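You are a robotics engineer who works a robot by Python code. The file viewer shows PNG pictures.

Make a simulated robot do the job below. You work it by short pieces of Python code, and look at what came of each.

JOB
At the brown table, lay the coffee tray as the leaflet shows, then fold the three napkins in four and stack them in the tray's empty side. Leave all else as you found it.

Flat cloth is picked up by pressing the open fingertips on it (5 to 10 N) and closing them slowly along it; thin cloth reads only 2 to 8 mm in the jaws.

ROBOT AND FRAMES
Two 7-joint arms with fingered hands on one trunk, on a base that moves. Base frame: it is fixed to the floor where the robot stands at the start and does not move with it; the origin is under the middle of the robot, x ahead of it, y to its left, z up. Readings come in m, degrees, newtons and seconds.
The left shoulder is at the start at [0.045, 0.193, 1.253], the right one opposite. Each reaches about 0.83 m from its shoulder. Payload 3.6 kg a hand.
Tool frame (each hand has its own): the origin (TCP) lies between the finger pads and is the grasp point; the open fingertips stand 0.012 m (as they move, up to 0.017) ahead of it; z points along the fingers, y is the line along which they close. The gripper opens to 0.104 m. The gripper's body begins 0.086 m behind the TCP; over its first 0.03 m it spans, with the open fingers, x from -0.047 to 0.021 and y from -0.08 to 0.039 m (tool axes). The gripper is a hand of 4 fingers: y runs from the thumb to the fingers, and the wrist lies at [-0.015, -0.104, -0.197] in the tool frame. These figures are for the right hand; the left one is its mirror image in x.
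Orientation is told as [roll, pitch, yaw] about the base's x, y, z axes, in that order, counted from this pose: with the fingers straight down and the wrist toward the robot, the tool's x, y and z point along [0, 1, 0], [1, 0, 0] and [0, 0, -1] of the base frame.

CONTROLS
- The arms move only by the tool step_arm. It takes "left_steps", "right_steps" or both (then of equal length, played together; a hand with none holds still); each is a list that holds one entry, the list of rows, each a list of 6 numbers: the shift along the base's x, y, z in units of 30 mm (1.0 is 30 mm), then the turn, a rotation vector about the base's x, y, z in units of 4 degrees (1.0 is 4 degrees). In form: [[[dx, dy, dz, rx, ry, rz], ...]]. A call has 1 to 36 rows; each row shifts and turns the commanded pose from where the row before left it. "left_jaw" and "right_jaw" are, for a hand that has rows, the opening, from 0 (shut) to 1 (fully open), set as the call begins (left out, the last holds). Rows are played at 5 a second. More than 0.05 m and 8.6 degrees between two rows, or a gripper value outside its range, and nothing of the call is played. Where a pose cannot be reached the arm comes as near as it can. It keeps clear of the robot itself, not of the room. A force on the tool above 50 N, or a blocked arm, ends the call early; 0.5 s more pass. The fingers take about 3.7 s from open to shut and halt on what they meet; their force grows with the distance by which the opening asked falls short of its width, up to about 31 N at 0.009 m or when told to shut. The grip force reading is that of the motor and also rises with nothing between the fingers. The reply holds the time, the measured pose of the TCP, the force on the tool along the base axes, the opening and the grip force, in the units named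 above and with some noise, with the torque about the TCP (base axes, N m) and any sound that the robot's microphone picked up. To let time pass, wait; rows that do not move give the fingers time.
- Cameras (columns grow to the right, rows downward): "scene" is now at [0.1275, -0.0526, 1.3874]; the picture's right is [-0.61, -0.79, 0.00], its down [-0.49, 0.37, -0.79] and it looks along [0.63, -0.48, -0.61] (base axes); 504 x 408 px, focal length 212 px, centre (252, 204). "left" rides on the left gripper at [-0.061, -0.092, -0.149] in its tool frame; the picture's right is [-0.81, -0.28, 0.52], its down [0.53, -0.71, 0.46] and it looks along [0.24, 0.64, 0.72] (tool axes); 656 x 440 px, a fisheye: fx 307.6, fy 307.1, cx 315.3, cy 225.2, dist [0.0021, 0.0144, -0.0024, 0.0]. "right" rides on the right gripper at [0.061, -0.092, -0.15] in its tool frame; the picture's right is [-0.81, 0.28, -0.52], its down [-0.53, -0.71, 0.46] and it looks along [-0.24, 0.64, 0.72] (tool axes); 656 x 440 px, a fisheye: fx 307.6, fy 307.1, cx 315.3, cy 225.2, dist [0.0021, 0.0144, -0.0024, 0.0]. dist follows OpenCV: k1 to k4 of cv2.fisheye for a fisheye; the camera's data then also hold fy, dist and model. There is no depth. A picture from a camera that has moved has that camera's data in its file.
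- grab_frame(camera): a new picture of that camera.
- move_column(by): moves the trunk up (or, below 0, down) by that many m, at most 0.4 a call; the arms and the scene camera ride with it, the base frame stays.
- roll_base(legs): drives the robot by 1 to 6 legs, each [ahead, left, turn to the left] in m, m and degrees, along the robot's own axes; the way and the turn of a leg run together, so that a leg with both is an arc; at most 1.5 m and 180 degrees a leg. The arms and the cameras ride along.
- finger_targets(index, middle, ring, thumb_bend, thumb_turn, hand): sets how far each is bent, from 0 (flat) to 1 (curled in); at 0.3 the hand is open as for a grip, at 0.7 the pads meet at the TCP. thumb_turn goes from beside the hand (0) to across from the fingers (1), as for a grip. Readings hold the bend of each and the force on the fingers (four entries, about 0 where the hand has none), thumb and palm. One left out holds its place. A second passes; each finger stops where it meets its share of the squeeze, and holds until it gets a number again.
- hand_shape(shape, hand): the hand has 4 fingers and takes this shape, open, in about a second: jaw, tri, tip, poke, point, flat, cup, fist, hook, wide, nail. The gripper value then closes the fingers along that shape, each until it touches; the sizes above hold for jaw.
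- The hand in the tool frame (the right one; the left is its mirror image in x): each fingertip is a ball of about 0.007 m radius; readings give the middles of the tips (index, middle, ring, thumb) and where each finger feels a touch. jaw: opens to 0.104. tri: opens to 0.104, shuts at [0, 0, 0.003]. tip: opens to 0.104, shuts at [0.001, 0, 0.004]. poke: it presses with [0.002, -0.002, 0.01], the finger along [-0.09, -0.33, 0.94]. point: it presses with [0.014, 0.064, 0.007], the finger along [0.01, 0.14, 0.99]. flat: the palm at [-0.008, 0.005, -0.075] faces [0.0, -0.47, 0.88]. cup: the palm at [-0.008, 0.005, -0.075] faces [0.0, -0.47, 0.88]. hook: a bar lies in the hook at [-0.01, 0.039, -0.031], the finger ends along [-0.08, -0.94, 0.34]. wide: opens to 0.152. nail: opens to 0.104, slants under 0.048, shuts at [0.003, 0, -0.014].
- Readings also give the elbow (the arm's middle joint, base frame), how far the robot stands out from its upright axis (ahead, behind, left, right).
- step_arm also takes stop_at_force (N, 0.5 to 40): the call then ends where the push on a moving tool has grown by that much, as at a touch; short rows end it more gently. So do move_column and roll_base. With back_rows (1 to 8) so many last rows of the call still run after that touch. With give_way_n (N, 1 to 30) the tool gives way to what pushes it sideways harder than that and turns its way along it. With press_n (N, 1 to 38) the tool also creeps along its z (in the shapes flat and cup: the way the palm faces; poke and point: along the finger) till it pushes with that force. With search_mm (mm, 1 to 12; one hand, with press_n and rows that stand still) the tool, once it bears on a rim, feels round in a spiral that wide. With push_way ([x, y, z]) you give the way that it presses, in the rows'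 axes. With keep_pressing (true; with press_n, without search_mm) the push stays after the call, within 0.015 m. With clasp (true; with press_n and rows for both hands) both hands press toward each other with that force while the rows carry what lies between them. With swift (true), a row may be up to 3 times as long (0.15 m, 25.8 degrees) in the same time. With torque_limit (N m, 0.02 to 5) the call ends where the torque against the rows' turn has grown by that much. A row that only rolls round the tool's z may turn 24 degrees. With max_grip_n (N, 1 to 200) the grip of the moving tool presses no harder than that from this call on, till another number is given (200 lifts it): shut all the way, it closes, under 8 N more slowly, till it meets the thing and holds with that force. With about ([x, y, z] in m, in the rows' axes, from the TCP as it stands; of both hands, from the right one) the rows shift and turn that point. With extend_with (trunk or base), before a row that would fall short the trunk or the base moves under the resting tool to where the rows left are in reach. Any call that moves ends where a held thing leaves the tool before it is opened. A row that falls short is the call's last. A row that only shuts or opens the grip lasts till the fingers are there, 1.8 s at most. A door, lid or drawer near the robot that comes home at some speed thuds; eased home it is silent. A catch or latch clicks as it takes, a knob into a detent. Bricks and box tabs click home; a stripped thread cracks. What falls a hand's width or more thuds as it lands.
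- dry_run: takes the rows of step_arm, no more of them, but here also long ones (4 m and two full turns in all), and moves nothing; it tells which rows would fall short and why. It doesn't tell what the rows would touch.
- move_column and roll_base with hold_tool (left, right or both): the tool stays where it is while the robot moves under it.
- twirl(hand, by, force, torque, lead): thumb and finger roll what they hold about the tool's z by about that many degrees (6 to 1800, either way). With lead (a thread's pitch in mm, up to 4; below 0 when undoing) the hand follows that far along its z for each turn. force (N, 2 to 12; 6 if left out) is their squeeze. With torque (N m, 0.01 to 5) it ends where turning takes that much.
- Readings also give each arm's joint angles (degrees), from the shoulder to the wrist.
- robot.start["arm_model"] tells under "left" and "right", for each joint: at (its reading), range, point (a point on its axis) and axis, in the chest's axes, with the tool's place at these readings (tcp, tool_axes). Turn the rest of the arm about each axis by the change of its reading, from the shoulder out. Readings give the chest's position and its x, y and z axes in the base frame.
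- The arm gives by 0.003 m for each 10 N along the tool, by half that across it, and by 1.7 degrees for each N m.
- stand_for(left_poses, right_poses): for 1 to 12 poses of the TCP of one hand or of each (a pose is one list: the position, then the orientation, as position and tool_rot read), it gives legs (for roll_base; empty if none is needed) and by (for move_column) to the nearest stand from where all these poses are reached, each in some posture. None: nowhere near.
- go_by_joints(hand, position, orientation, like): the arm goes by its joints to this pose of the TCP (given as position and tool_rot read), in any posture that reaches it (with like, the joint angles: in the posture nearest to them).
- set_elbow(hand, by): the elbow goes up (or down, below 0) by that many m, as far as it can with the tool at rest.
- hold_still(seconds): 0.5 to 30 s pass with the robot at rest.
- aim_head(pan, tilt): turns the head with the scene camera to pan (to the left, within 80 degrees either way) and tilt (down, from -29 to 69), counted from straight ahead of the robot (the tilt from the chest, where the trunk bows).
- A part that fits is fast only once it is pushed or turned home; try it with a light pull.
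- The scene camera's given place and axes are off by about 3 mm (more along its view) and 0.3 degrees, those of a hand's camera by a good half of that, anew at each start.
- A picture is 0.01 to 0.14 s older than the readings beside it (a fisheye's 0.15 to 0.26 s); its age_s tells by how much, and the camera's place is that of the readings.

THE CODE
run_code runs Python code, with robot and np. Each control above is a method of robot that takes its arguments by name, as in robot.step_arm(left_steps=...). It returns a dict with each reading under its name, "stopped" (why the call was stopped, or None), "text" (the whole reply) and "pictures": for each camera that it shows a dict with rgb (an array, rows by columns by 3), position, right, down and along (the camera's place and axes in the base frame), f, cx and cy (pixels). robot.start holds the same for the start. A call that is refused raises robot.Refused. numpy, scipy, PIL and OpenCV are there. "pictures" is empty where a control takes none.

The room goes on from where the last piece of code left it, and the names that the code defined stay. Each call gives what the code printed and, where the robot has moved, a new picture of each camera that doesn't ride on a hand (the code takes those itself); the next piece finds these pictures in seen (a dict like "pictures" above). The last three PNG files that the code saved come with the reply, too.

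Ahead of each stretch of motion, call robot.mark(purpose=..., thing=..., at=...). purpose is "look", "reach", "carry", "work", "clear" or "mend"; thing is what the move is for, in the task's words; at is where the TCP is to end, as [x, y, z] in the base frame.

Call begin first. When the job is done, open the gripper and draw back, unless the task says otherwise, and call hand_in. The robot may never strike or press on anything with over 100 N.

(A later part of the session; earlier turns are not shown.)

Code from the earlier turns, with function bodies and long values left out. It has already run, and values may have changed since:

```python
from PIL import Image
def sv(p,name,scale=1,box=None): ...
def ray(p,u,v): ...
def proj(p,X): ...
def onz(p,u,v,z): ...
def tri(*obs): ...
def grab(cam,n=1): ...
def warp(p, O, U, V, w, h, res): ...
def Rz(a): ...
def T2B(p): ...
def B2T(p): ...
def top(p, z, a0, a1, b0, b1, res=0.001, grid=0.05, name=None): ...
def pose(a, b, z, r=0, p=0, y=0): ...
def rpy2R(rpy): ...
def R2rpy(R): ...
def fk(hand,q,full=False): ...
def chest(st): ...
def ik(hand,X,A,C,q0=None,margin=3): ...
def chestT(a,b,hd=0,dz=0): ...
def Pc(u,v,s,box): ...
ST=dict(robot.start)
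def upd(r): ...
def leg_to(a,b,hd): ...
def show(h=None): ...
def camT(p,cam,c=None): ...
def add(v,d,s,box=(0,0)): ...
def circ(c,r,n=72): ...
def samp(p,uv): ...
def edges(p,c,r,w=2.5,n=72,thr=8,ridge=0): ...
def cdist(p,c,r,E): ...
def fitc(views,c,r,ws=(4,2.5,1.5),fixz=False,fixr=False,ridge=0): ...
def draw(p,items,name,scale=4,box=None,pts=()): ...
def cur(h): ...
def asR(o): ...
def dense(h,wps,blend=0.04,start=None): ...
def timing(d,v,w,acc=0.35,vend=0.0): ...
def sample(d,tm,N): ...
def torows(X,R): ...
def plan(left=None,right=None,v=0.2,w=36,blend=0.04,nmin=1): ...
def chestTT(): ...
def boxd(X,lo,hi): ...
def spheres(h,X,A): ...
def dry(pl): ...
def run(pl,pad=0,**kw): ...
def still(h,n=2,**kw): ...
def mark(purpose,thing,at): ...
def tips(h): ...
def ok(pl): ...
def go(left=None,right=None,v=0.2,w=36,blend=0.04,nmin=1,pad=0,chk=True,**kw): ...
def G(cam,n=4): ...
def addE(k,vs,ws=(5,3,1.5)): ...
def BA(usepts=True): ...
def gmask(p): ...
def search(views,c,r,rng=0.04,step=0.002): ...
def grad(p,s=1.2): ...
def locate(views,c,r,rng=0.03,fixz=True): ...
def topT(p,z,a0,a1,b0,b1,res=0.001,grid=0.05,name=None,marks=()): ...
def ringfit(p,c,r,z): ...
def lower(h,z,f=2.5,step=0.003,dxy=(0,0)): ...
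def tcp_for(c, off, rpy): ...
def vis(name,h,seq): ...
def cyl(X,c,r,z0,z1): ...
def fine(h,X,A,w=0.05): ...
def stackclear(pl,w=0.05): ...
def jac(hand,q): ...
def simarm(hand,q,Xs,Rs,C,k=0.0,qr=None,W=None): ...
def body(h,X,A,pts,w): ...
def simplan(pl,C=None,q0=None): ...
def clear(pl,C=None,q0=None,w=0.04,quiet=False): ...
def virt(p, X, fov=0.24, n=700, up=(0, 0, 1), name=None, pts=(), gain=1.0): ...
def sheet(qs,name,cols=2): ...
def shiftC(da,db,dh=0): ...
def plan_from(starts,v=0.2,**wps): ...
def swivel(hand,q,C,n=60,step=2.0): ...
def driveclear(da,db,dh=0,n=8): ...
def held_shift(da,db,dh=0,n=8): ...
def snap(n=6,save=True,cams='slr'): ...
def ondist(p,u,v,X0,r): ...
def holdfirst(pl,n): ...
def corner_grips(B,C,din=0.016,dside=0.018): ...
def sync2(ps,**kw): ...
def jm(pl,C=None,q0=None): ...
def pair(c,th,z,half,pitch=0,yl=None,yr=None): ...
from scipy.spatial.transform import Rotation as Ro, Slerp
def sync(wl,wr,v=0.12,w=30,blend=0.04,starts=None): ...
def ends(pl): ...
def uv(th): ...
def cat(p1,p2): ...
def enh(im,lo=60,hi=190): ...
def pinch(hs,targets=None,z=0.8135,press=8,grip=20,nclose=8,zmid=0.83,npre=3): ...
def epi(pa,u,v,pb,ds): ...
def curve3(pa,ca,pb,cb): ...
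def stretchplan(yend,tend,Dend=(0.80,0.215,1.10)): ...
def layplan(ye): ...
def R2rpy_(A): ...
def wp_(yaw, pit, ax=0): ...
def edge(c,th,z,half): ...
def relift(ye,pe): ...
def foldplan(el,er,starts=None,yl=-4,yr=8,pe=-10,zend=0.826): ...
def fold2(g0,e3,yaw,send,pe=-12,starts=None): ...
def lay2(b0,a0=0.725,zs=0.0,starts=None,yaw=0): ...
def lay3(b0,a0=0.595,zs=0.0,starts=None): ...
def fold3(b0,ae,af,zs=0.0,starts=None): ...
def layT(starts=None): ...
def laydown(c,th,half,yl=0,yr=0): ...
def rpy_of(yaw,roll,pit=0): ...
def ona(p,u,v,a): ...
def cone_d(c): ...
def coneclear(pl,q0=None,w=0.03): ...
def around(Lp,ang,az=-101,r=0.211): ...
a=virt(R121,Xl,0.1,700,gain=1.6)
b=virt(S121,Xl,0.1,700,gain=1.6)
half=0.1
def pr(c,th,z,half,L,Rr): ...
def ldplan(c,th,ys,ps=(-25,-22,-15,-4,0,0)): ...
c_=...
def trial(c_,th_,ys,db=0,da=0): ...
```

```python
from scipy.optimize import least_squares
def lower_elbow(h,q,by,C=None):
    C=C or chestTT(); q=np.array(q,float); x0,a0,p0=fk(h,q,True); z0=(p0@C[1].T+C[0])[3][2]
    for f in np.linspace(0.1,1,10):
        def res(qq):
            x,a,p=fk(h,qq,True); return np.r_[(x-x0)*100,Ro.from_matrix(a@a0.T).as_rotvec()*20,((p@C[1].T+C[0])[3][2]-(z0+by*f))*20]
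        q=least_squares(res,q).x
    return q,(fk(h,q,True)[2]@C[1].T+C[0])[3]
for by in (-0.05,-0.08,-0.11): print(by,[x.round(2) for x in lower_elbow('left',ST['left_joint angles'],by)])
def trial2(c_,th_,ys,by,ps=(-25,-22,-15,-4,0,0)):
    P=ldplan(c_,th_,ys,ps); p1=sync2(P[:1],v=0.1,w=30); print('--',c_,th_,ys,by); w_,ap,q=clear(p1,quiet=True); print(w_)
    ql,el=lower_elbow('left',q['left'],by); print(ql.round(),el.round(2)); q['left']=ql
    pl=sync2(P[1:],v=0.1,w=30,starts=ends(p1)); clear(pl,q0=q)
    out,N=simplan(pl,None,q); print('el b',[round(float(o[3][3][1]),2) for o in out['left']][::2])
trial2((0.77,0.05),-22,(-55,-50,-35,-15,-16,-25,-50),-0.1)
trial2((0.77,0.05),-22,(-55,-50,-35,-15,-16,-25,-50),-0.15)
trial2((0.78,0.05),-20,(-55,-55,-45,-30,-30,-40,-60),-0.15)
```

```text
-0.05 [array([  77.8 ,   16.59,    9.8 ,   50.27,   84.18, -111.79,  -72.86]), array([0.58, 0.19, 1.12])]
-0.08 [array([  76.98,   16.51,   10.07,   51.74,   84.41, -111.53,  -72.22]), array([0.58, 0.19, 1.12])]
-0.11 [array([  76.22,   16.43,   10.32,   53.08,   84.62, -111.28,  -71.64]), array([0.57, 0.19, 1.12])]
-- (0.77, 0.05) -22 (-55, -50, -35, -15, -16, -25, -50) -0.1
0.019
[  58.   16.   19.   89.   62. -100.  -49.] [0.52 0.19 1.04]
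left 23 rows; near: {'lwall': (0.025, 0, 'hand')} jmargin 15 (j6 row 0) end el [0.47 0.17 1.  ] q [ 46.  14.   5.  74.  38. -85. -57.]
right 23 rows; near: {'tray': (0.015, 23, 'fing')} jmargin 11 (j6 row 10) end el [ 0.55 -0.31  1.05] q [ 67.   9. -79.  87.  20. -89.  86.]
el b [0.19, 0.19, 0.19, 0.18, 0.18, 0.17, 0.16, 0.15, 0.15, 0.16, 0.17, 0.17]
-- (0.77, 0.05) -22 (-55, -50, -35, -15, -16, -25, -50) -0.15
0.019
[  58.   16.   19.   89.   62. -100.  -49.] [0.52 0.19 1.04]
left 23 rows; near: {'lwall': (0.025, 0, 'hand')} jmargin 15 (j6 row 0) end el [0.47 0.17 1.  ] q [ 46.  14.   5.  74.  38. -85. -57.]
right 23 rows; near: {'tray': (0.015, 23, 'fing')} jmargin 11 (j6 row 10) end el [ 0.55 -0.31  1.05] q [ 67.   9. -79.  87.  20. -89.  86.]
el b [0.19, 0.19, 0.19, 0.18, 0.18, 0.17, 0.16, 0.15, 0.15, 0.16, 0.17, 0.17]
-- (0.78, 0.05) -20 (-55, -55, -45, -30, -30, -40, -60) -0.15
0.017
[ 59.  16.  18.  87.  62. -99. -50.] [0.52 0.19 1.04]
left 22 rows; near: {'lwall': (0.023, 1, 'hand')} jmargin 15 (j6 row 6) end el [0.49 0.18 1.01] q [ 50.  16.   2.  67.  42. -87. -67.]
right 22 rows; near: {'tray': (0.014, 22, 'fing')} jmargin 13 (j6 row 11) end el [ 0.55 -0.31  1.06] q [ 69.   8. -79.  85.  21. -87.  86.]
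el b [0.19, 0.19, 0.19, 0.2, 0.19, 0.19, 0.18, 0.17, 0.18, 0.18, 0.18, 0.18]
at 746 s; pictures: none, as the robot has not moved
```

```python
th=-22; n,e=uv(th); c=np.array([0.78,0.05]); half=0.101
ys=(-55,-55,-48,-36,-37,-45,-60); ps=(-20,-18,-12,-2,0,0)
P=ldplan(c,th,ys,ps); p1=sync2(P[:1],v=0.08,w=25); w_,ap,q=clear(p1); g=ok(p1); print(w_,ap,g)
ql,el=lower_elbow('left',q['left'],-0.06); print(ql.round(),el.round(2)); q['left']=ql
pl=sync2(P[1:],v=0.1,w=30,starts=ends(p1)); clear(pl,q0=q)
if g and w_>0.02:
    mark('carry','orange napkin',P[0][1][0])
    run(p1); r=upd(robot.set_elbow(hand='left',by=-0.06)); show(None)
    S122,L122,R122=snap()
```

```text
left 10 rows; near: {'lwall': (0.023, 5, 'hand')} jmargin 13 (j6 row 0) end el [0.49 0.3  1.1 ] q [ 63.  42. -15.  84.  86. -76. -41.]
right 10 rows; near: {} jmargin 10 (j6 row 0) end el [ 0.59 -0.37  1.13] q [ 85.  20. -91. 123. -17. -98.  87.]
0.023 0.13793781764722576 True
[  63.   16.   16.   85.   57. -102.  -49.] [0.53 0.19 1.06]
left 22 rows; near: {'lwall': (0.032, 6, 'hand')} jmargin 12 (j6 row 6) end el [0.49 0.18 1.01] q [ 51.  15.   3.  65.  41. -87. -68.]
right 22 rows; near: {'tray': (0.015, 22, 'fing')} jmargin 12 (j6 row 11) end el [ 0.55 -0.31  1.05] q [ 68.   8. -79.  85.  21. -88.  86.]
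["left joints allow a turn about the tool's z of: [80.0, -210.0]", "right joints allow a turn about the tool's z of: [80.0, -110.0]"]
left T [0.8366 0.1364 1.075 ] [  0.2 -20.1 -55.4] w 0.0 gf 16.4 F [-1.3 -2.2 -0.3] ff [0.0, 0.0, 0.1, 0.0, 0.1, 0.0] el [0.517 0.232 1.066] q [61.1, 25.6, 5.1, 84.0, 68.8, -93.3, -45.3]
right T [ 0.7604 -0.0513  1.0758] [ -0.3 -45.3   5.2] w 0.0 gf 15.7 F [ 1.8  1.9 -0.4] ff [0.1, 0.0, 0.1, 0.0, 0.0, 0.0] el [ 0.584 -0.372  1.129] q [84.4, 20.4, -90.8, 123.3, -17.2, -97.8, 86.0]
base [ 0.261  -0.0961] -0.1 chest [ 0.2892 -0.0986  1.2611] t 749.6 stop None
at 750 s; pictures: scene, s.png, l.png, r.png
```

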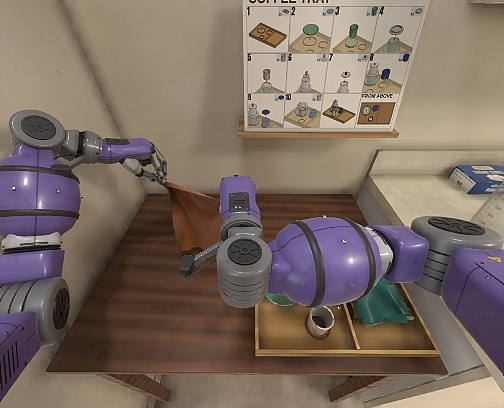

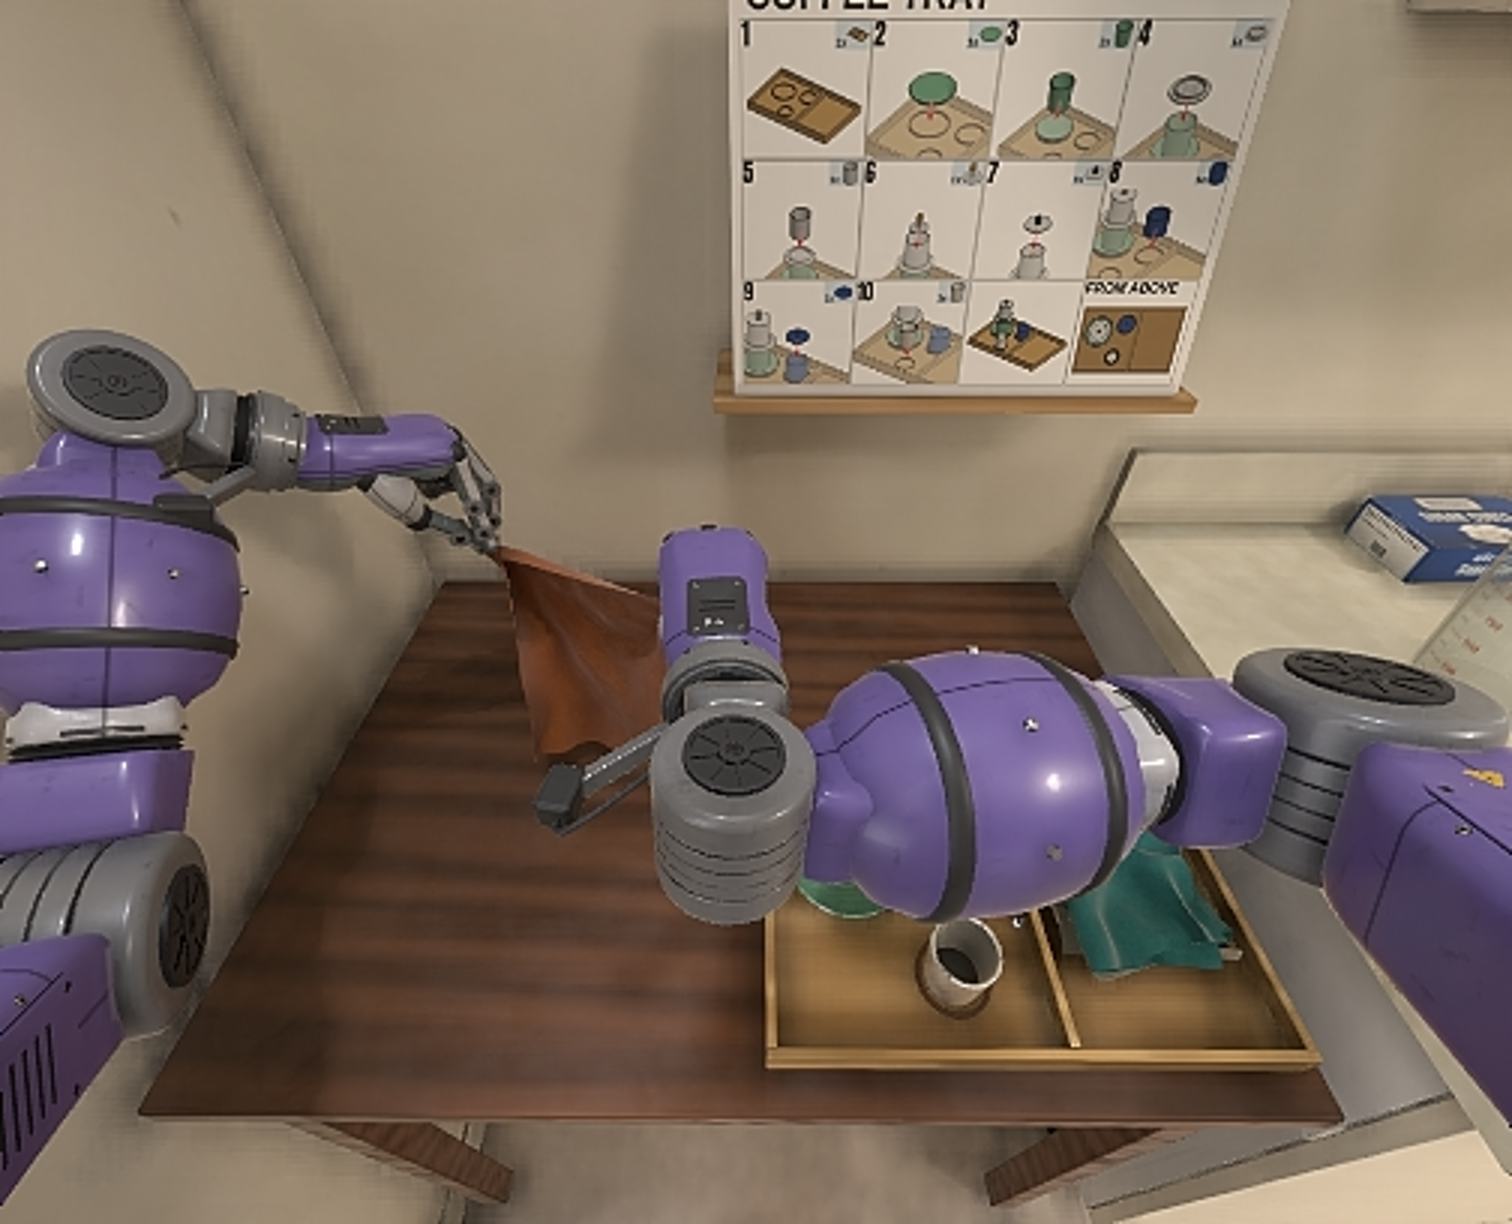

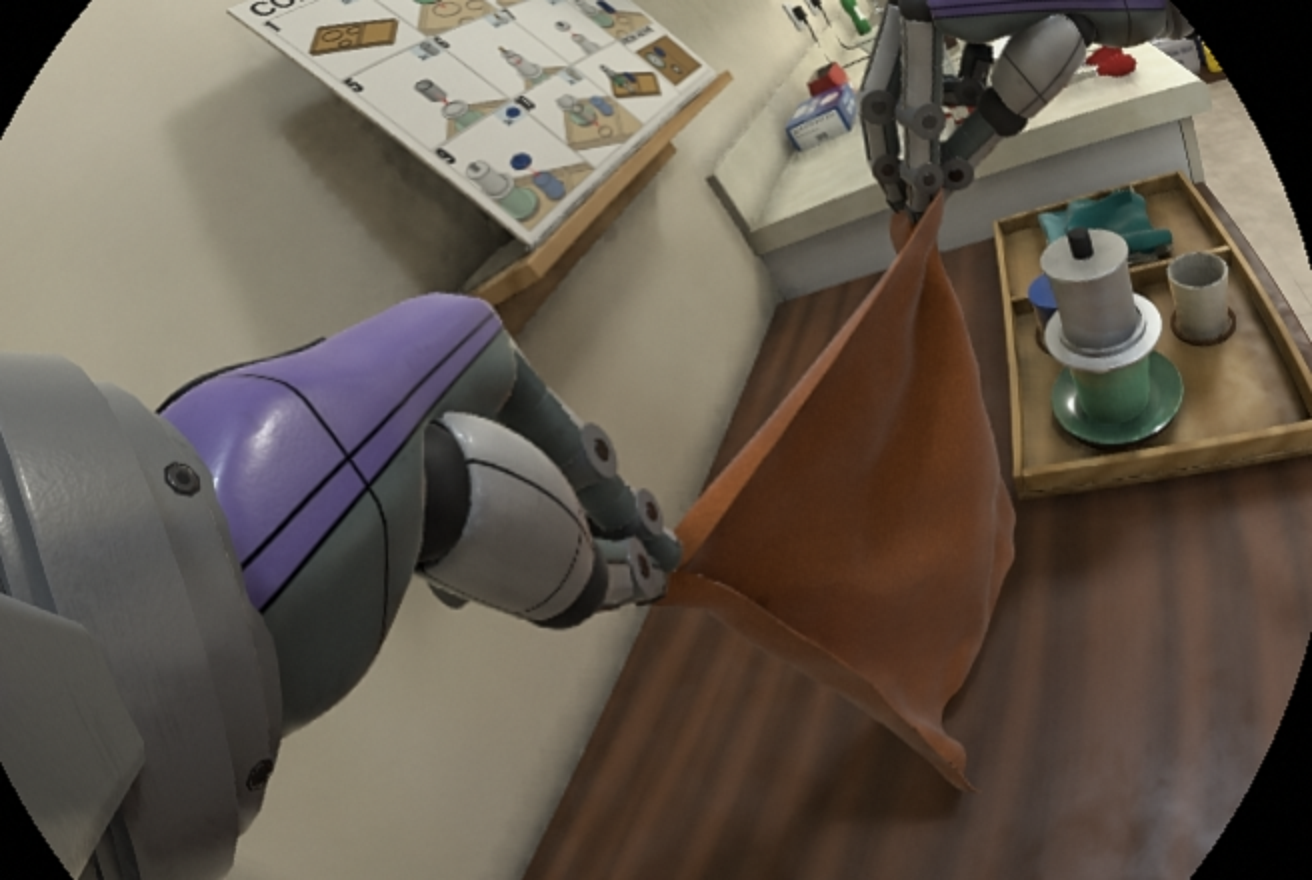

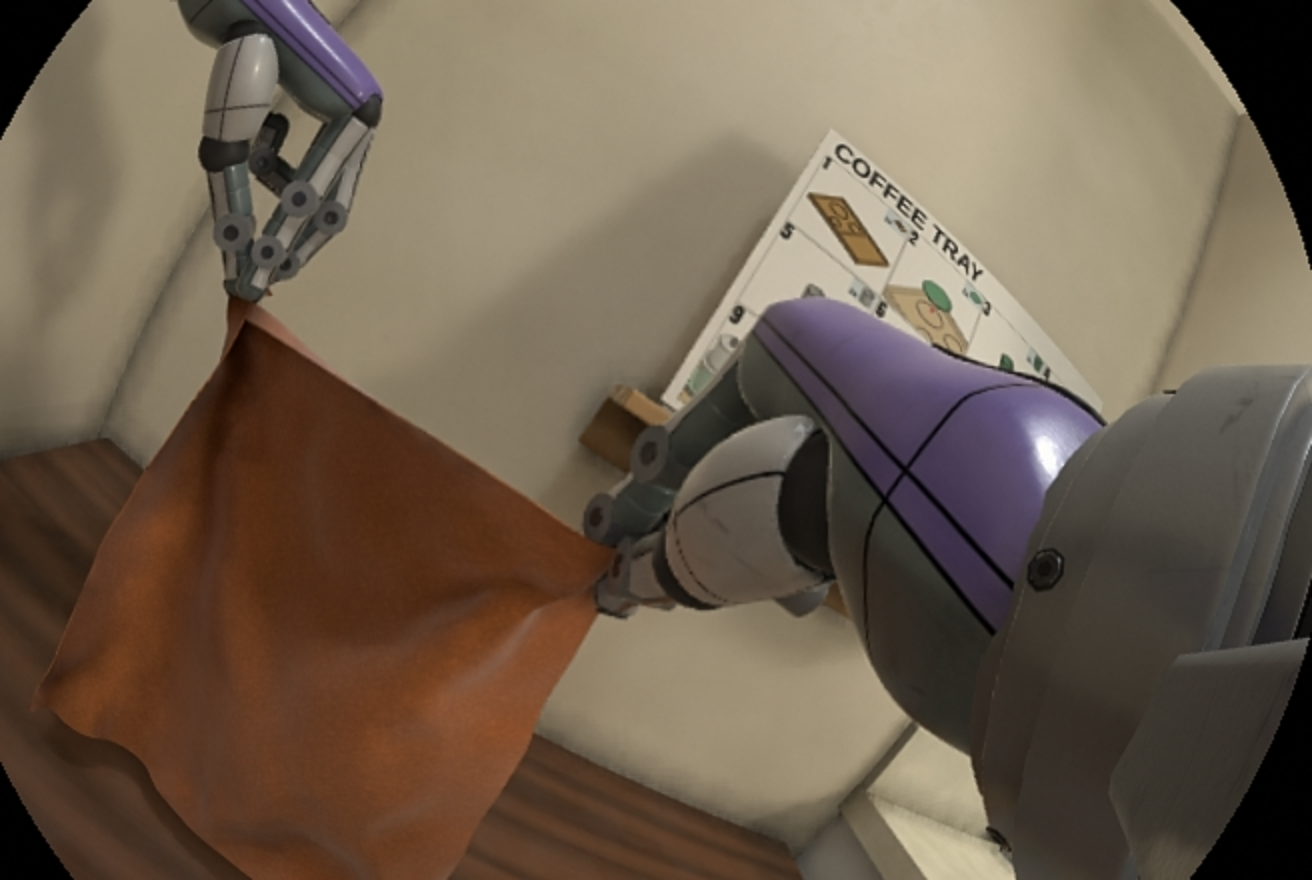

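```python
X=(0.80,0.05,0.92); vL=virt(L122,X,0.34,800,gain=1.5); vR=virt(R122,X,0.34,800,gain=1.5); vS=virt(S122,X,0.34,800,gain=1.5)
Image.fromarray(np.hstack([vL['show'],vR['show']])).save('a.png'); Image.fromarray(vS['show']).save('b.png')
print(tri((L122,975/2,792/2),(R122,30/2,712/2)))
for u in [(95,738),(140,765),(165,815),(215,872)]:
    print(u,[onz(R122,u[0]/2,u[1]/2,z).round(3) for z in (0.83,)])
```

```text
(array([0.7768, 0.1306, 0.8429]), [0.0012, 0.0012])
(95, 738) [array([0.801, 0.103, 0.83 ])]
(140, 765) [array([0.806, 0.076, 0.83 ])]
(165, 815) [array([0.788, 0.049, 0.83 ])]
(215, 872) [array([0.775, 0.013, 0.83 ])]
at 750 s; pictures: a.png, b.png
```

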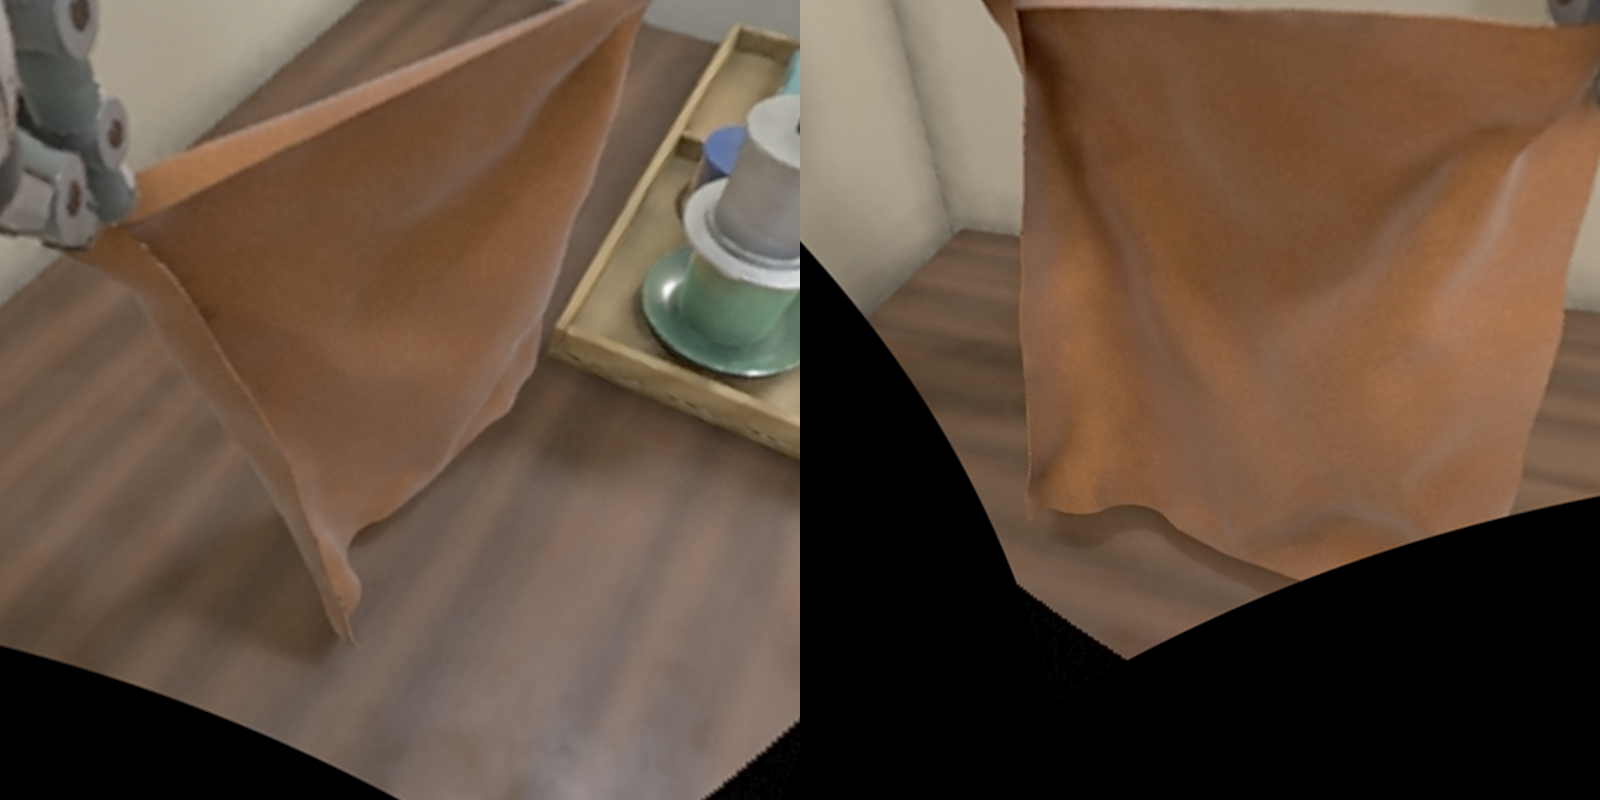

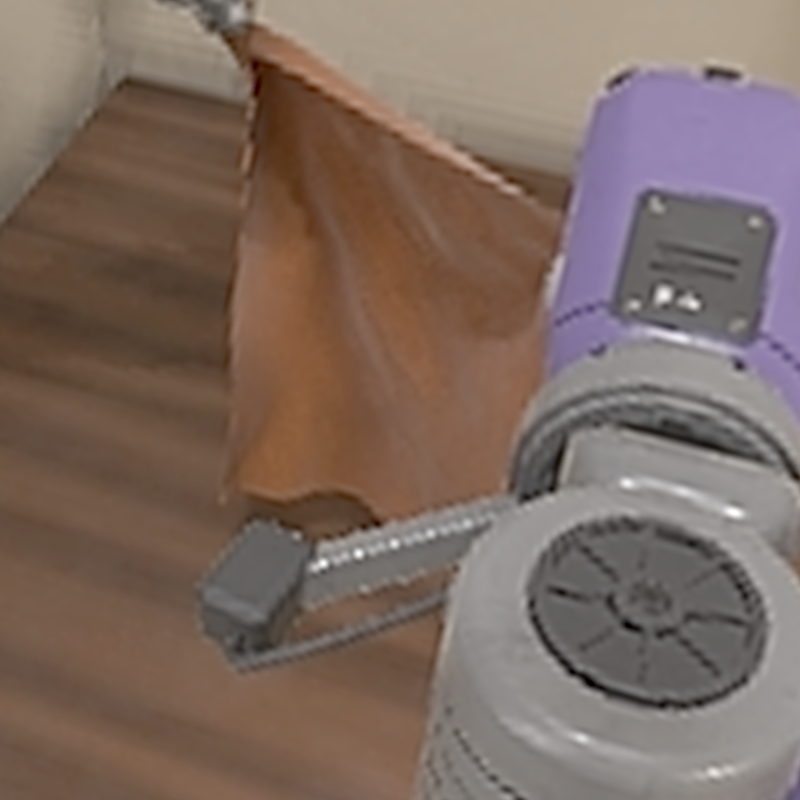

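```python
print([onz(vL,u,v,0.83).round(3) for u,v in [(515,405),(533,365),(440,470)]])
half=0.094; c=np.array([0.775,0.052])
def pr2(cc,z,L,Rr,dz=0.0): 
    return ((*(cc+e*half),z+dz),L),((*(cc-e*half),z),Rr)
P=[pr2(c+n*0.012,1.058,(0,-18,-55),(0,-42,8),-0.008),pr2(c-n*0.025,1.035,(0,-16,-53),(0,-35,10),-0.01),pr2(c-n*0.075,0.995,(0,-12,-46),(0,-25,10),-0.008),pr2(c-n*0.145,0.905,(0,-2,-36),(0,-8,10)),pr2(c-n*0.127,0.88,(0,0,-37),(0,-3,6)),pr2(c-n*0.085,0.86,(0,0,-44),(0,0,-3))]
pl=sync2(P,v=0.1,w=30); w_,ap,q=clear(pl); g=ok(pl); print(w_,ap,g)
out,N=simplan(pl); print('el b',[round(float(o[3][3][1]),2) for o in out['left']][::2])
```

```text
[array([ 0.774, -0.035,  0.83 ]), array([ 0.777, -0.067,  0.83 ]), array([0.791, 0.024, 0.83 ])]
left 18 rows; near: {'lwall': (0.033, 0, 'hand')} jmargin 22 (j6 row 0) end el [0.39 0.23 0.98] q [ 30.  25.   6.  97.  51. -83. -43.]
right 18 rows; near: {} jmargin 10 (j6 row 10) end el [ 0.54 -0.3   1.04] q [ 66.   7. -85. 103.  10. -98.  89.]
0.033 0.07819868990521728 True
el b [0.23, 0.23, 0.24, 0.25, 0.25, 0.25, 0.24, 0.24, 0.23, 0.23]
at 750 s; pictures: scene
```

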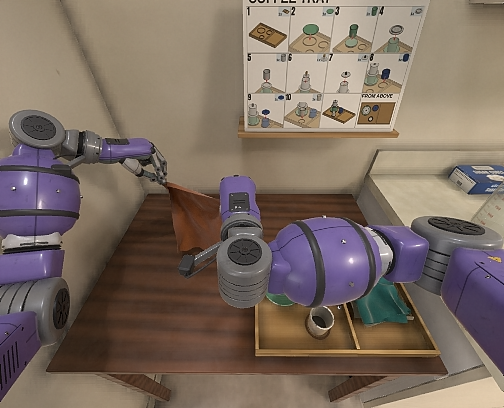

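```python
mark('work','orange napkin',P[-1][1][0])
run(pl); show(None)
S123,L123,R123=snap(cams='lr')
a=topT(R123,0.806,0.55,0.90,-0.12,0.26,res=0.0005);b=topT(L123,0.806,0.55,0.90,-0.12,0.26,res=0.0005); Image.fromarray(np.hstack([a,b])).save('a.png')
```

```text
["left joints allow a turn about the tool's z of: [150.0, -60.0]", "right joints allow a turn about the tool's z of: [30.0, -240.0]"]
left T [0.7314 0.1716 0.8598] [  0.2   0.3 -43.6] w 0.0 gf 16.4 F [-0.2  0.   0.1] ff [0.1, 0.1, 0.1, 0.0, 0.1, 0.1] el [0.387 0.231 0.984] q [29.6, 25.4, 5.6, 97.7, 50.7, -83.1, -42.7]
right T [ 0.661  -0.0042  0.8596] [ 0.1  0.1 -2.8] w 0.0 gf 16.4 F [0.4 0.1 0.1] ff [0.0, 0.1, 0.1, 0.0, 0.0, 0.0] el [ 0.538 -0.303  1.041] q [65.5, 7.6, -85.0, 102.7, 10.3, -97.7, 88.5]
base [ 0.261  -0.0961] -0.1 chest [ 0.2891 -0.0985  1.2608] t 753.9 stop None
at 754 s; pictures: scene, l.png, r.png, a.png
```

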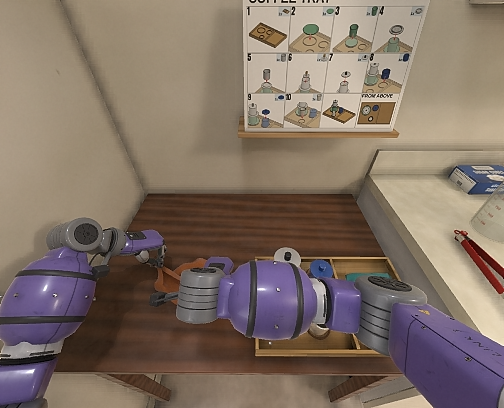

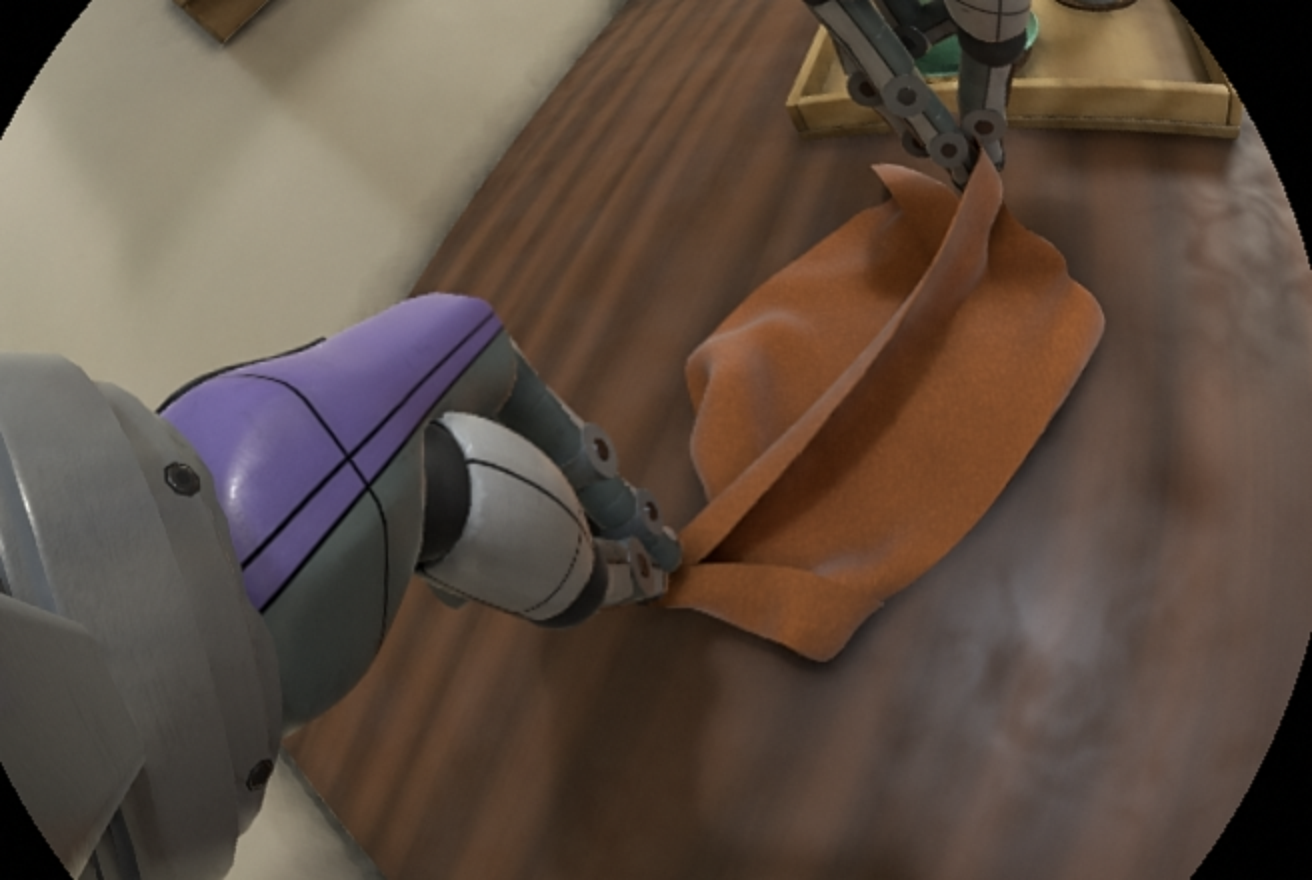

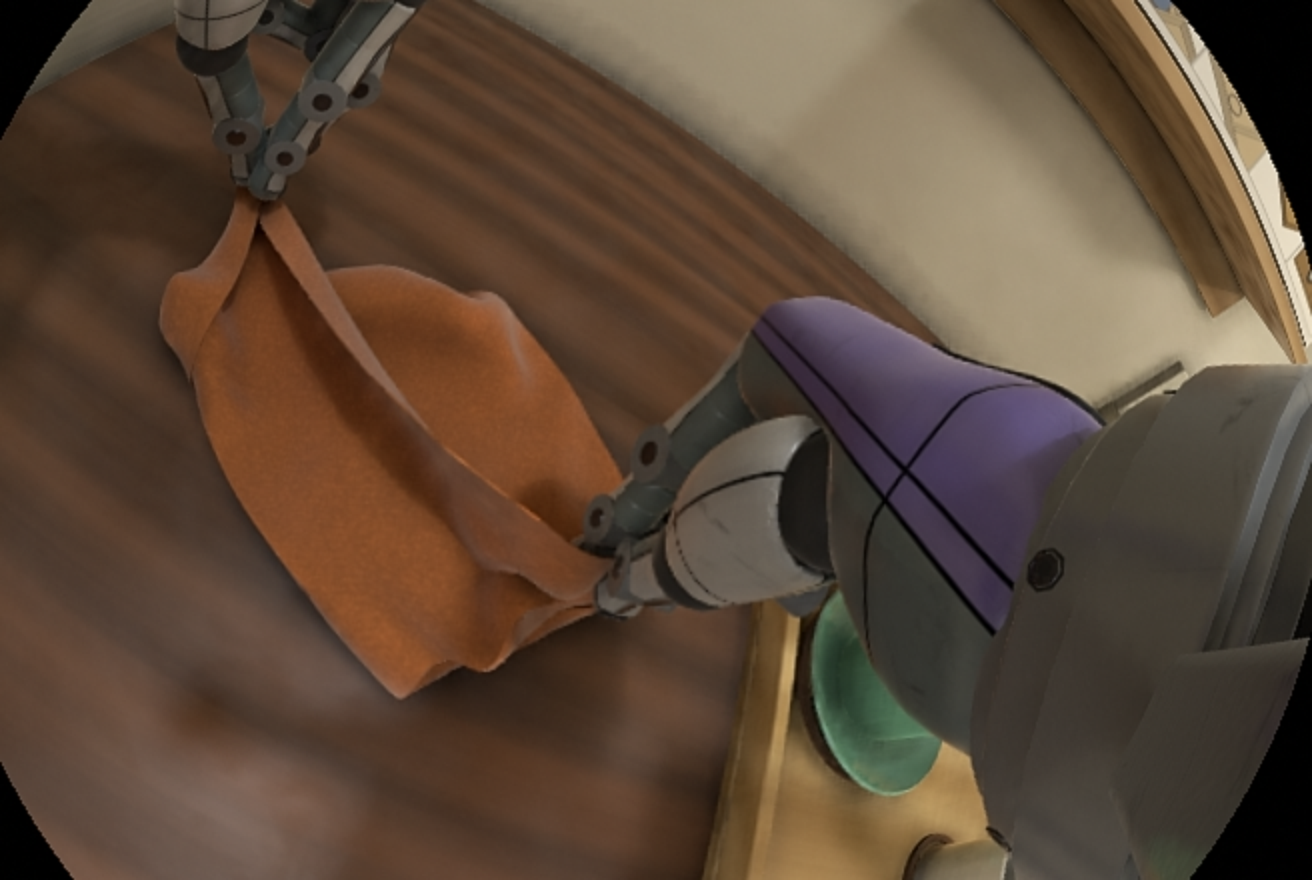

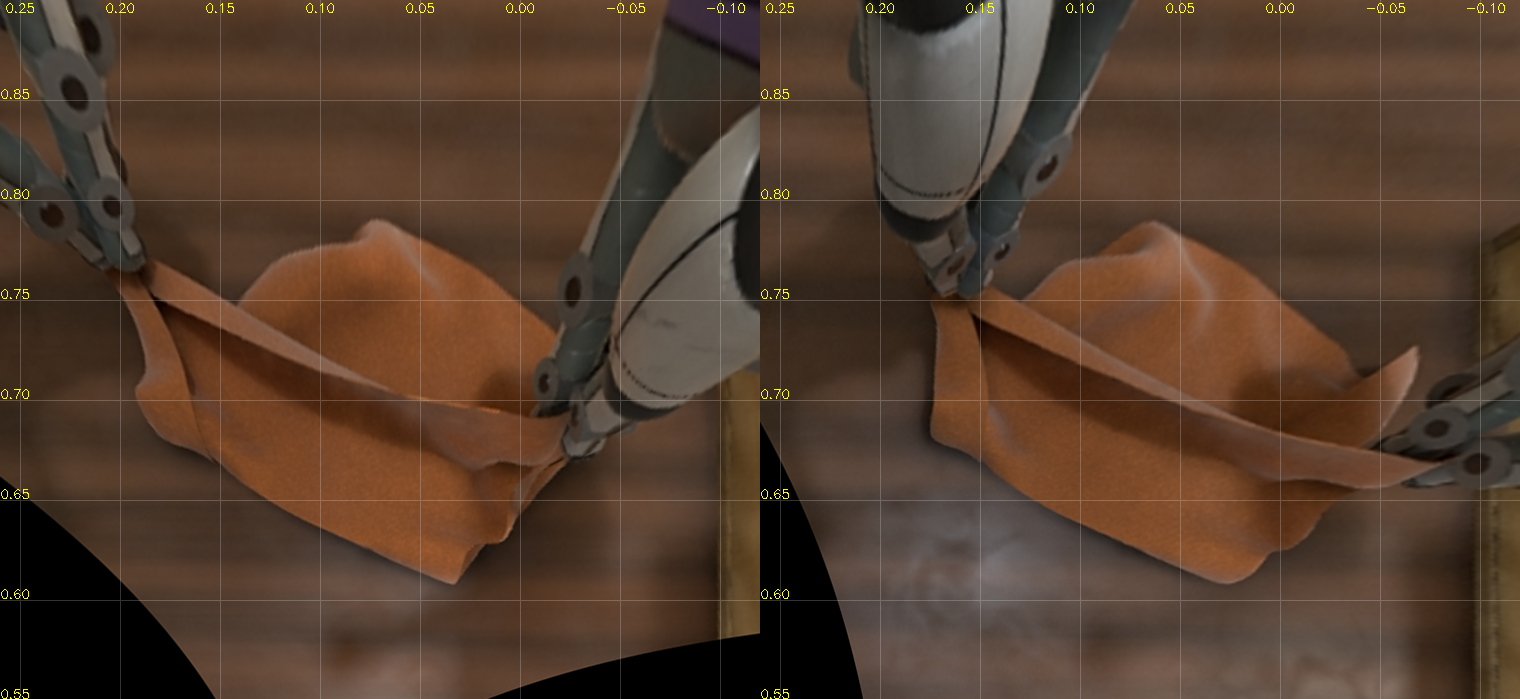

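```python
for yl,pL in [(-110,(0.765,0.165)),(-120,(0.755,0.165)),(-100,(0.77,0.165))]:
    pl=sync([((0.75,0.168,0.85),(0,0,(yl-44)/2)),((*pL,0.822),(0,0,yl))],[((0.675,-0.012,0.85),(0,2,-6)),((0.69,-0.02,0.83),(0,5,-10))],v=0.06,w=30)
    print(yl,pL); w_,ap,q=clear(pl); print(w_,ap,ok(pl),np.linalg.norm(pl['left'][0]-pl['right'][0],axis=1).round(3))
```

```text
-110 (0.765, 0.165)
left 13 rows; near: {} jmargin 14 (j6 row 13) end el [0.53 0.21 1.07] q [  65.   24.  -20.   41.   64. -101. -115.]
right 13 rows; near: {} jmargin 17 (j6 row 0) end el [ 0.54 -0.3   1.04] q [ 65.   7. -81.  93.  14. -93.  89.]
0.036 0.07851559531279673 True [0.189 0.19  0.191 0.192 0.193 0.194 0.194 0.195 0.196 0.197 0.198 0.199 0.2   0.2  ]
-120 (0.755, 0.165)
left 15 rows; near: {} jmargin 11 (j6 row 15) end el [0.54 0.21 1.08] q [  66.   23.  -23.   39.   63. -104. -123.]
right 15 rows; near: {} jmargin 17 (j6 row 0) end el [ 0.54 -0.3   1.04] q [ 65.   7. -81.  93.  14. -93.  89.]
0.036 0.07851559531279673 True [0.189 0.19  0.19  0.191 0.192 0.193 0.194 0.194 0.195 0.195 0.195 0.196 0.196 0.196 0.196 0.196]
-100 (0.77, 0.165)
left 11 rows; near: {} jmargin 18 (j6 row 11) end el [0.52 0.22 1.06] q [  61.   25.  -16.   46.   64.  -97. -105.]
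right 11 rows; near: {} jmargin 17 (j6 row 0) end el [ 0.54 -0.3   1.04] q [ 65.   7. -81.  93.  14. -93.  89.]
0.036 0.07851559531279673 True [0.189 0.19  0.191 0.192 0.193 0.194 0.196 0.197 0.198 0.2   0.201 0.202]
at 754 s; pictures: scene
```

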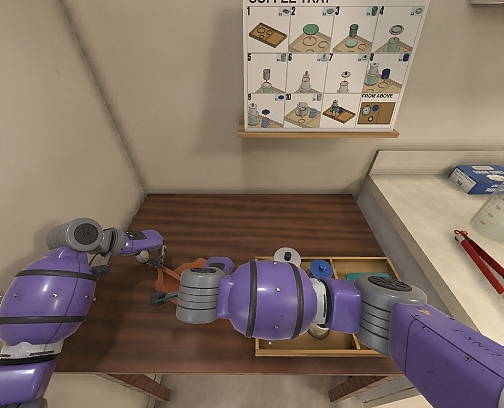

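```python
pl=sync([((0.755,0.17,0.845),(0,0,-47)),((0.768,0.167,0.82),(0,0,-50))],[((0.678,-0.013,0.85),(0,2,-6)),((0.69,-0.018,0.835),(0,4,-10))],v=0.06,w=30)
print(clear(pl)[:2])
mark('mend','orange napkin',(0.768,0.167,0.82))
run(pl); still('left',3,left_jaw=0.3)
pl=sync([((0.772,0.17,0.85),(0,0,-40)),((0.765,0.172,0.875),(0,0,-5))],None,v=0.08,w=35); print(clear(pl)[:2])
run(pl); show(None)
S124,L124,R124=snap(cams='lr')
a=topT(R124,0.806,0.55,0.90,-0.12,0.26,res=0.0005);b=topT(L124,0.806,0.55,0.90,-0.12,0.26,res=0.0005); Image.fromarray(np.hstack([a,b])).save('a.png')
```

```text
left 7 rows; near: {} jmargin 32 (j6 row 0) end el [0.43 0.22 0.99] q [ 38.  24.   1.  80.  53. -78. -55.]
right 7 rows; near: {} jmargin 17 (j6 row 0) end el [ 0.54 -0.3   1.04] q [ 65.   7. -81.  94.  13. -94.  89.]
(0.041, np.float64(0.07851559531279673))
["left joints allow a turn about the tool's z of: [70.0, -70.0]", "right joints allow a turn about the tool's z of: [90.0, -170.0]"]
['left_mean force: [-0.41, -0.41, 0.18]', 'right_mean force: [0.62, 0.25, 0.0]', "left joints allow a turn about the tool's z of: [70.0, -70.0]"] None
left 9 rows; near: {} jmargin 35 (j6 row 9) end el [0.39 0.18 0.97] q [ 30.  15.   6. 105.  20. -80.  -6.]
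arms apart 0.023 (9, 'hand', 'hand')
(0.056, np.float64(0.022789188258386783))
["left joints allow a turn about the tool's z of: [180.0, -30.0]"]
left T [0.7656 0.1725 0.8748] [ 0.3 -0.2 -4.7] w 0.031 gf 0.0 F [ 0.1  0.2 -0.4] ff [0.1, 0.1, 0.0, 0.0, 0.1, 0.0] el [0.394 0.177 0.965] q [30.0, 14.7, 6.2, 105.0, 18.9, -80.3, -6.6]
right T [ 0.6901 -0.0178  0.8349] [-0.1  3.9 -9.9] w 0.0 gf 15.8 F [-0.  -0.2  0. ] ff [0.1, 0.0, 0.0, 0.0, 0.1, 0.0] el [ 0.538 -0.3    1.042] q [65.2, 7.0, -82.0, 93.5, 13.7, -94.1, 89.8]
base [ 0.261  -0.0961] -0.1 chest [ 0.289  -0.0985  1.2614] t 759.2 stop None
at 759 s; pictures: scene, l.png, r.png, a.png
```

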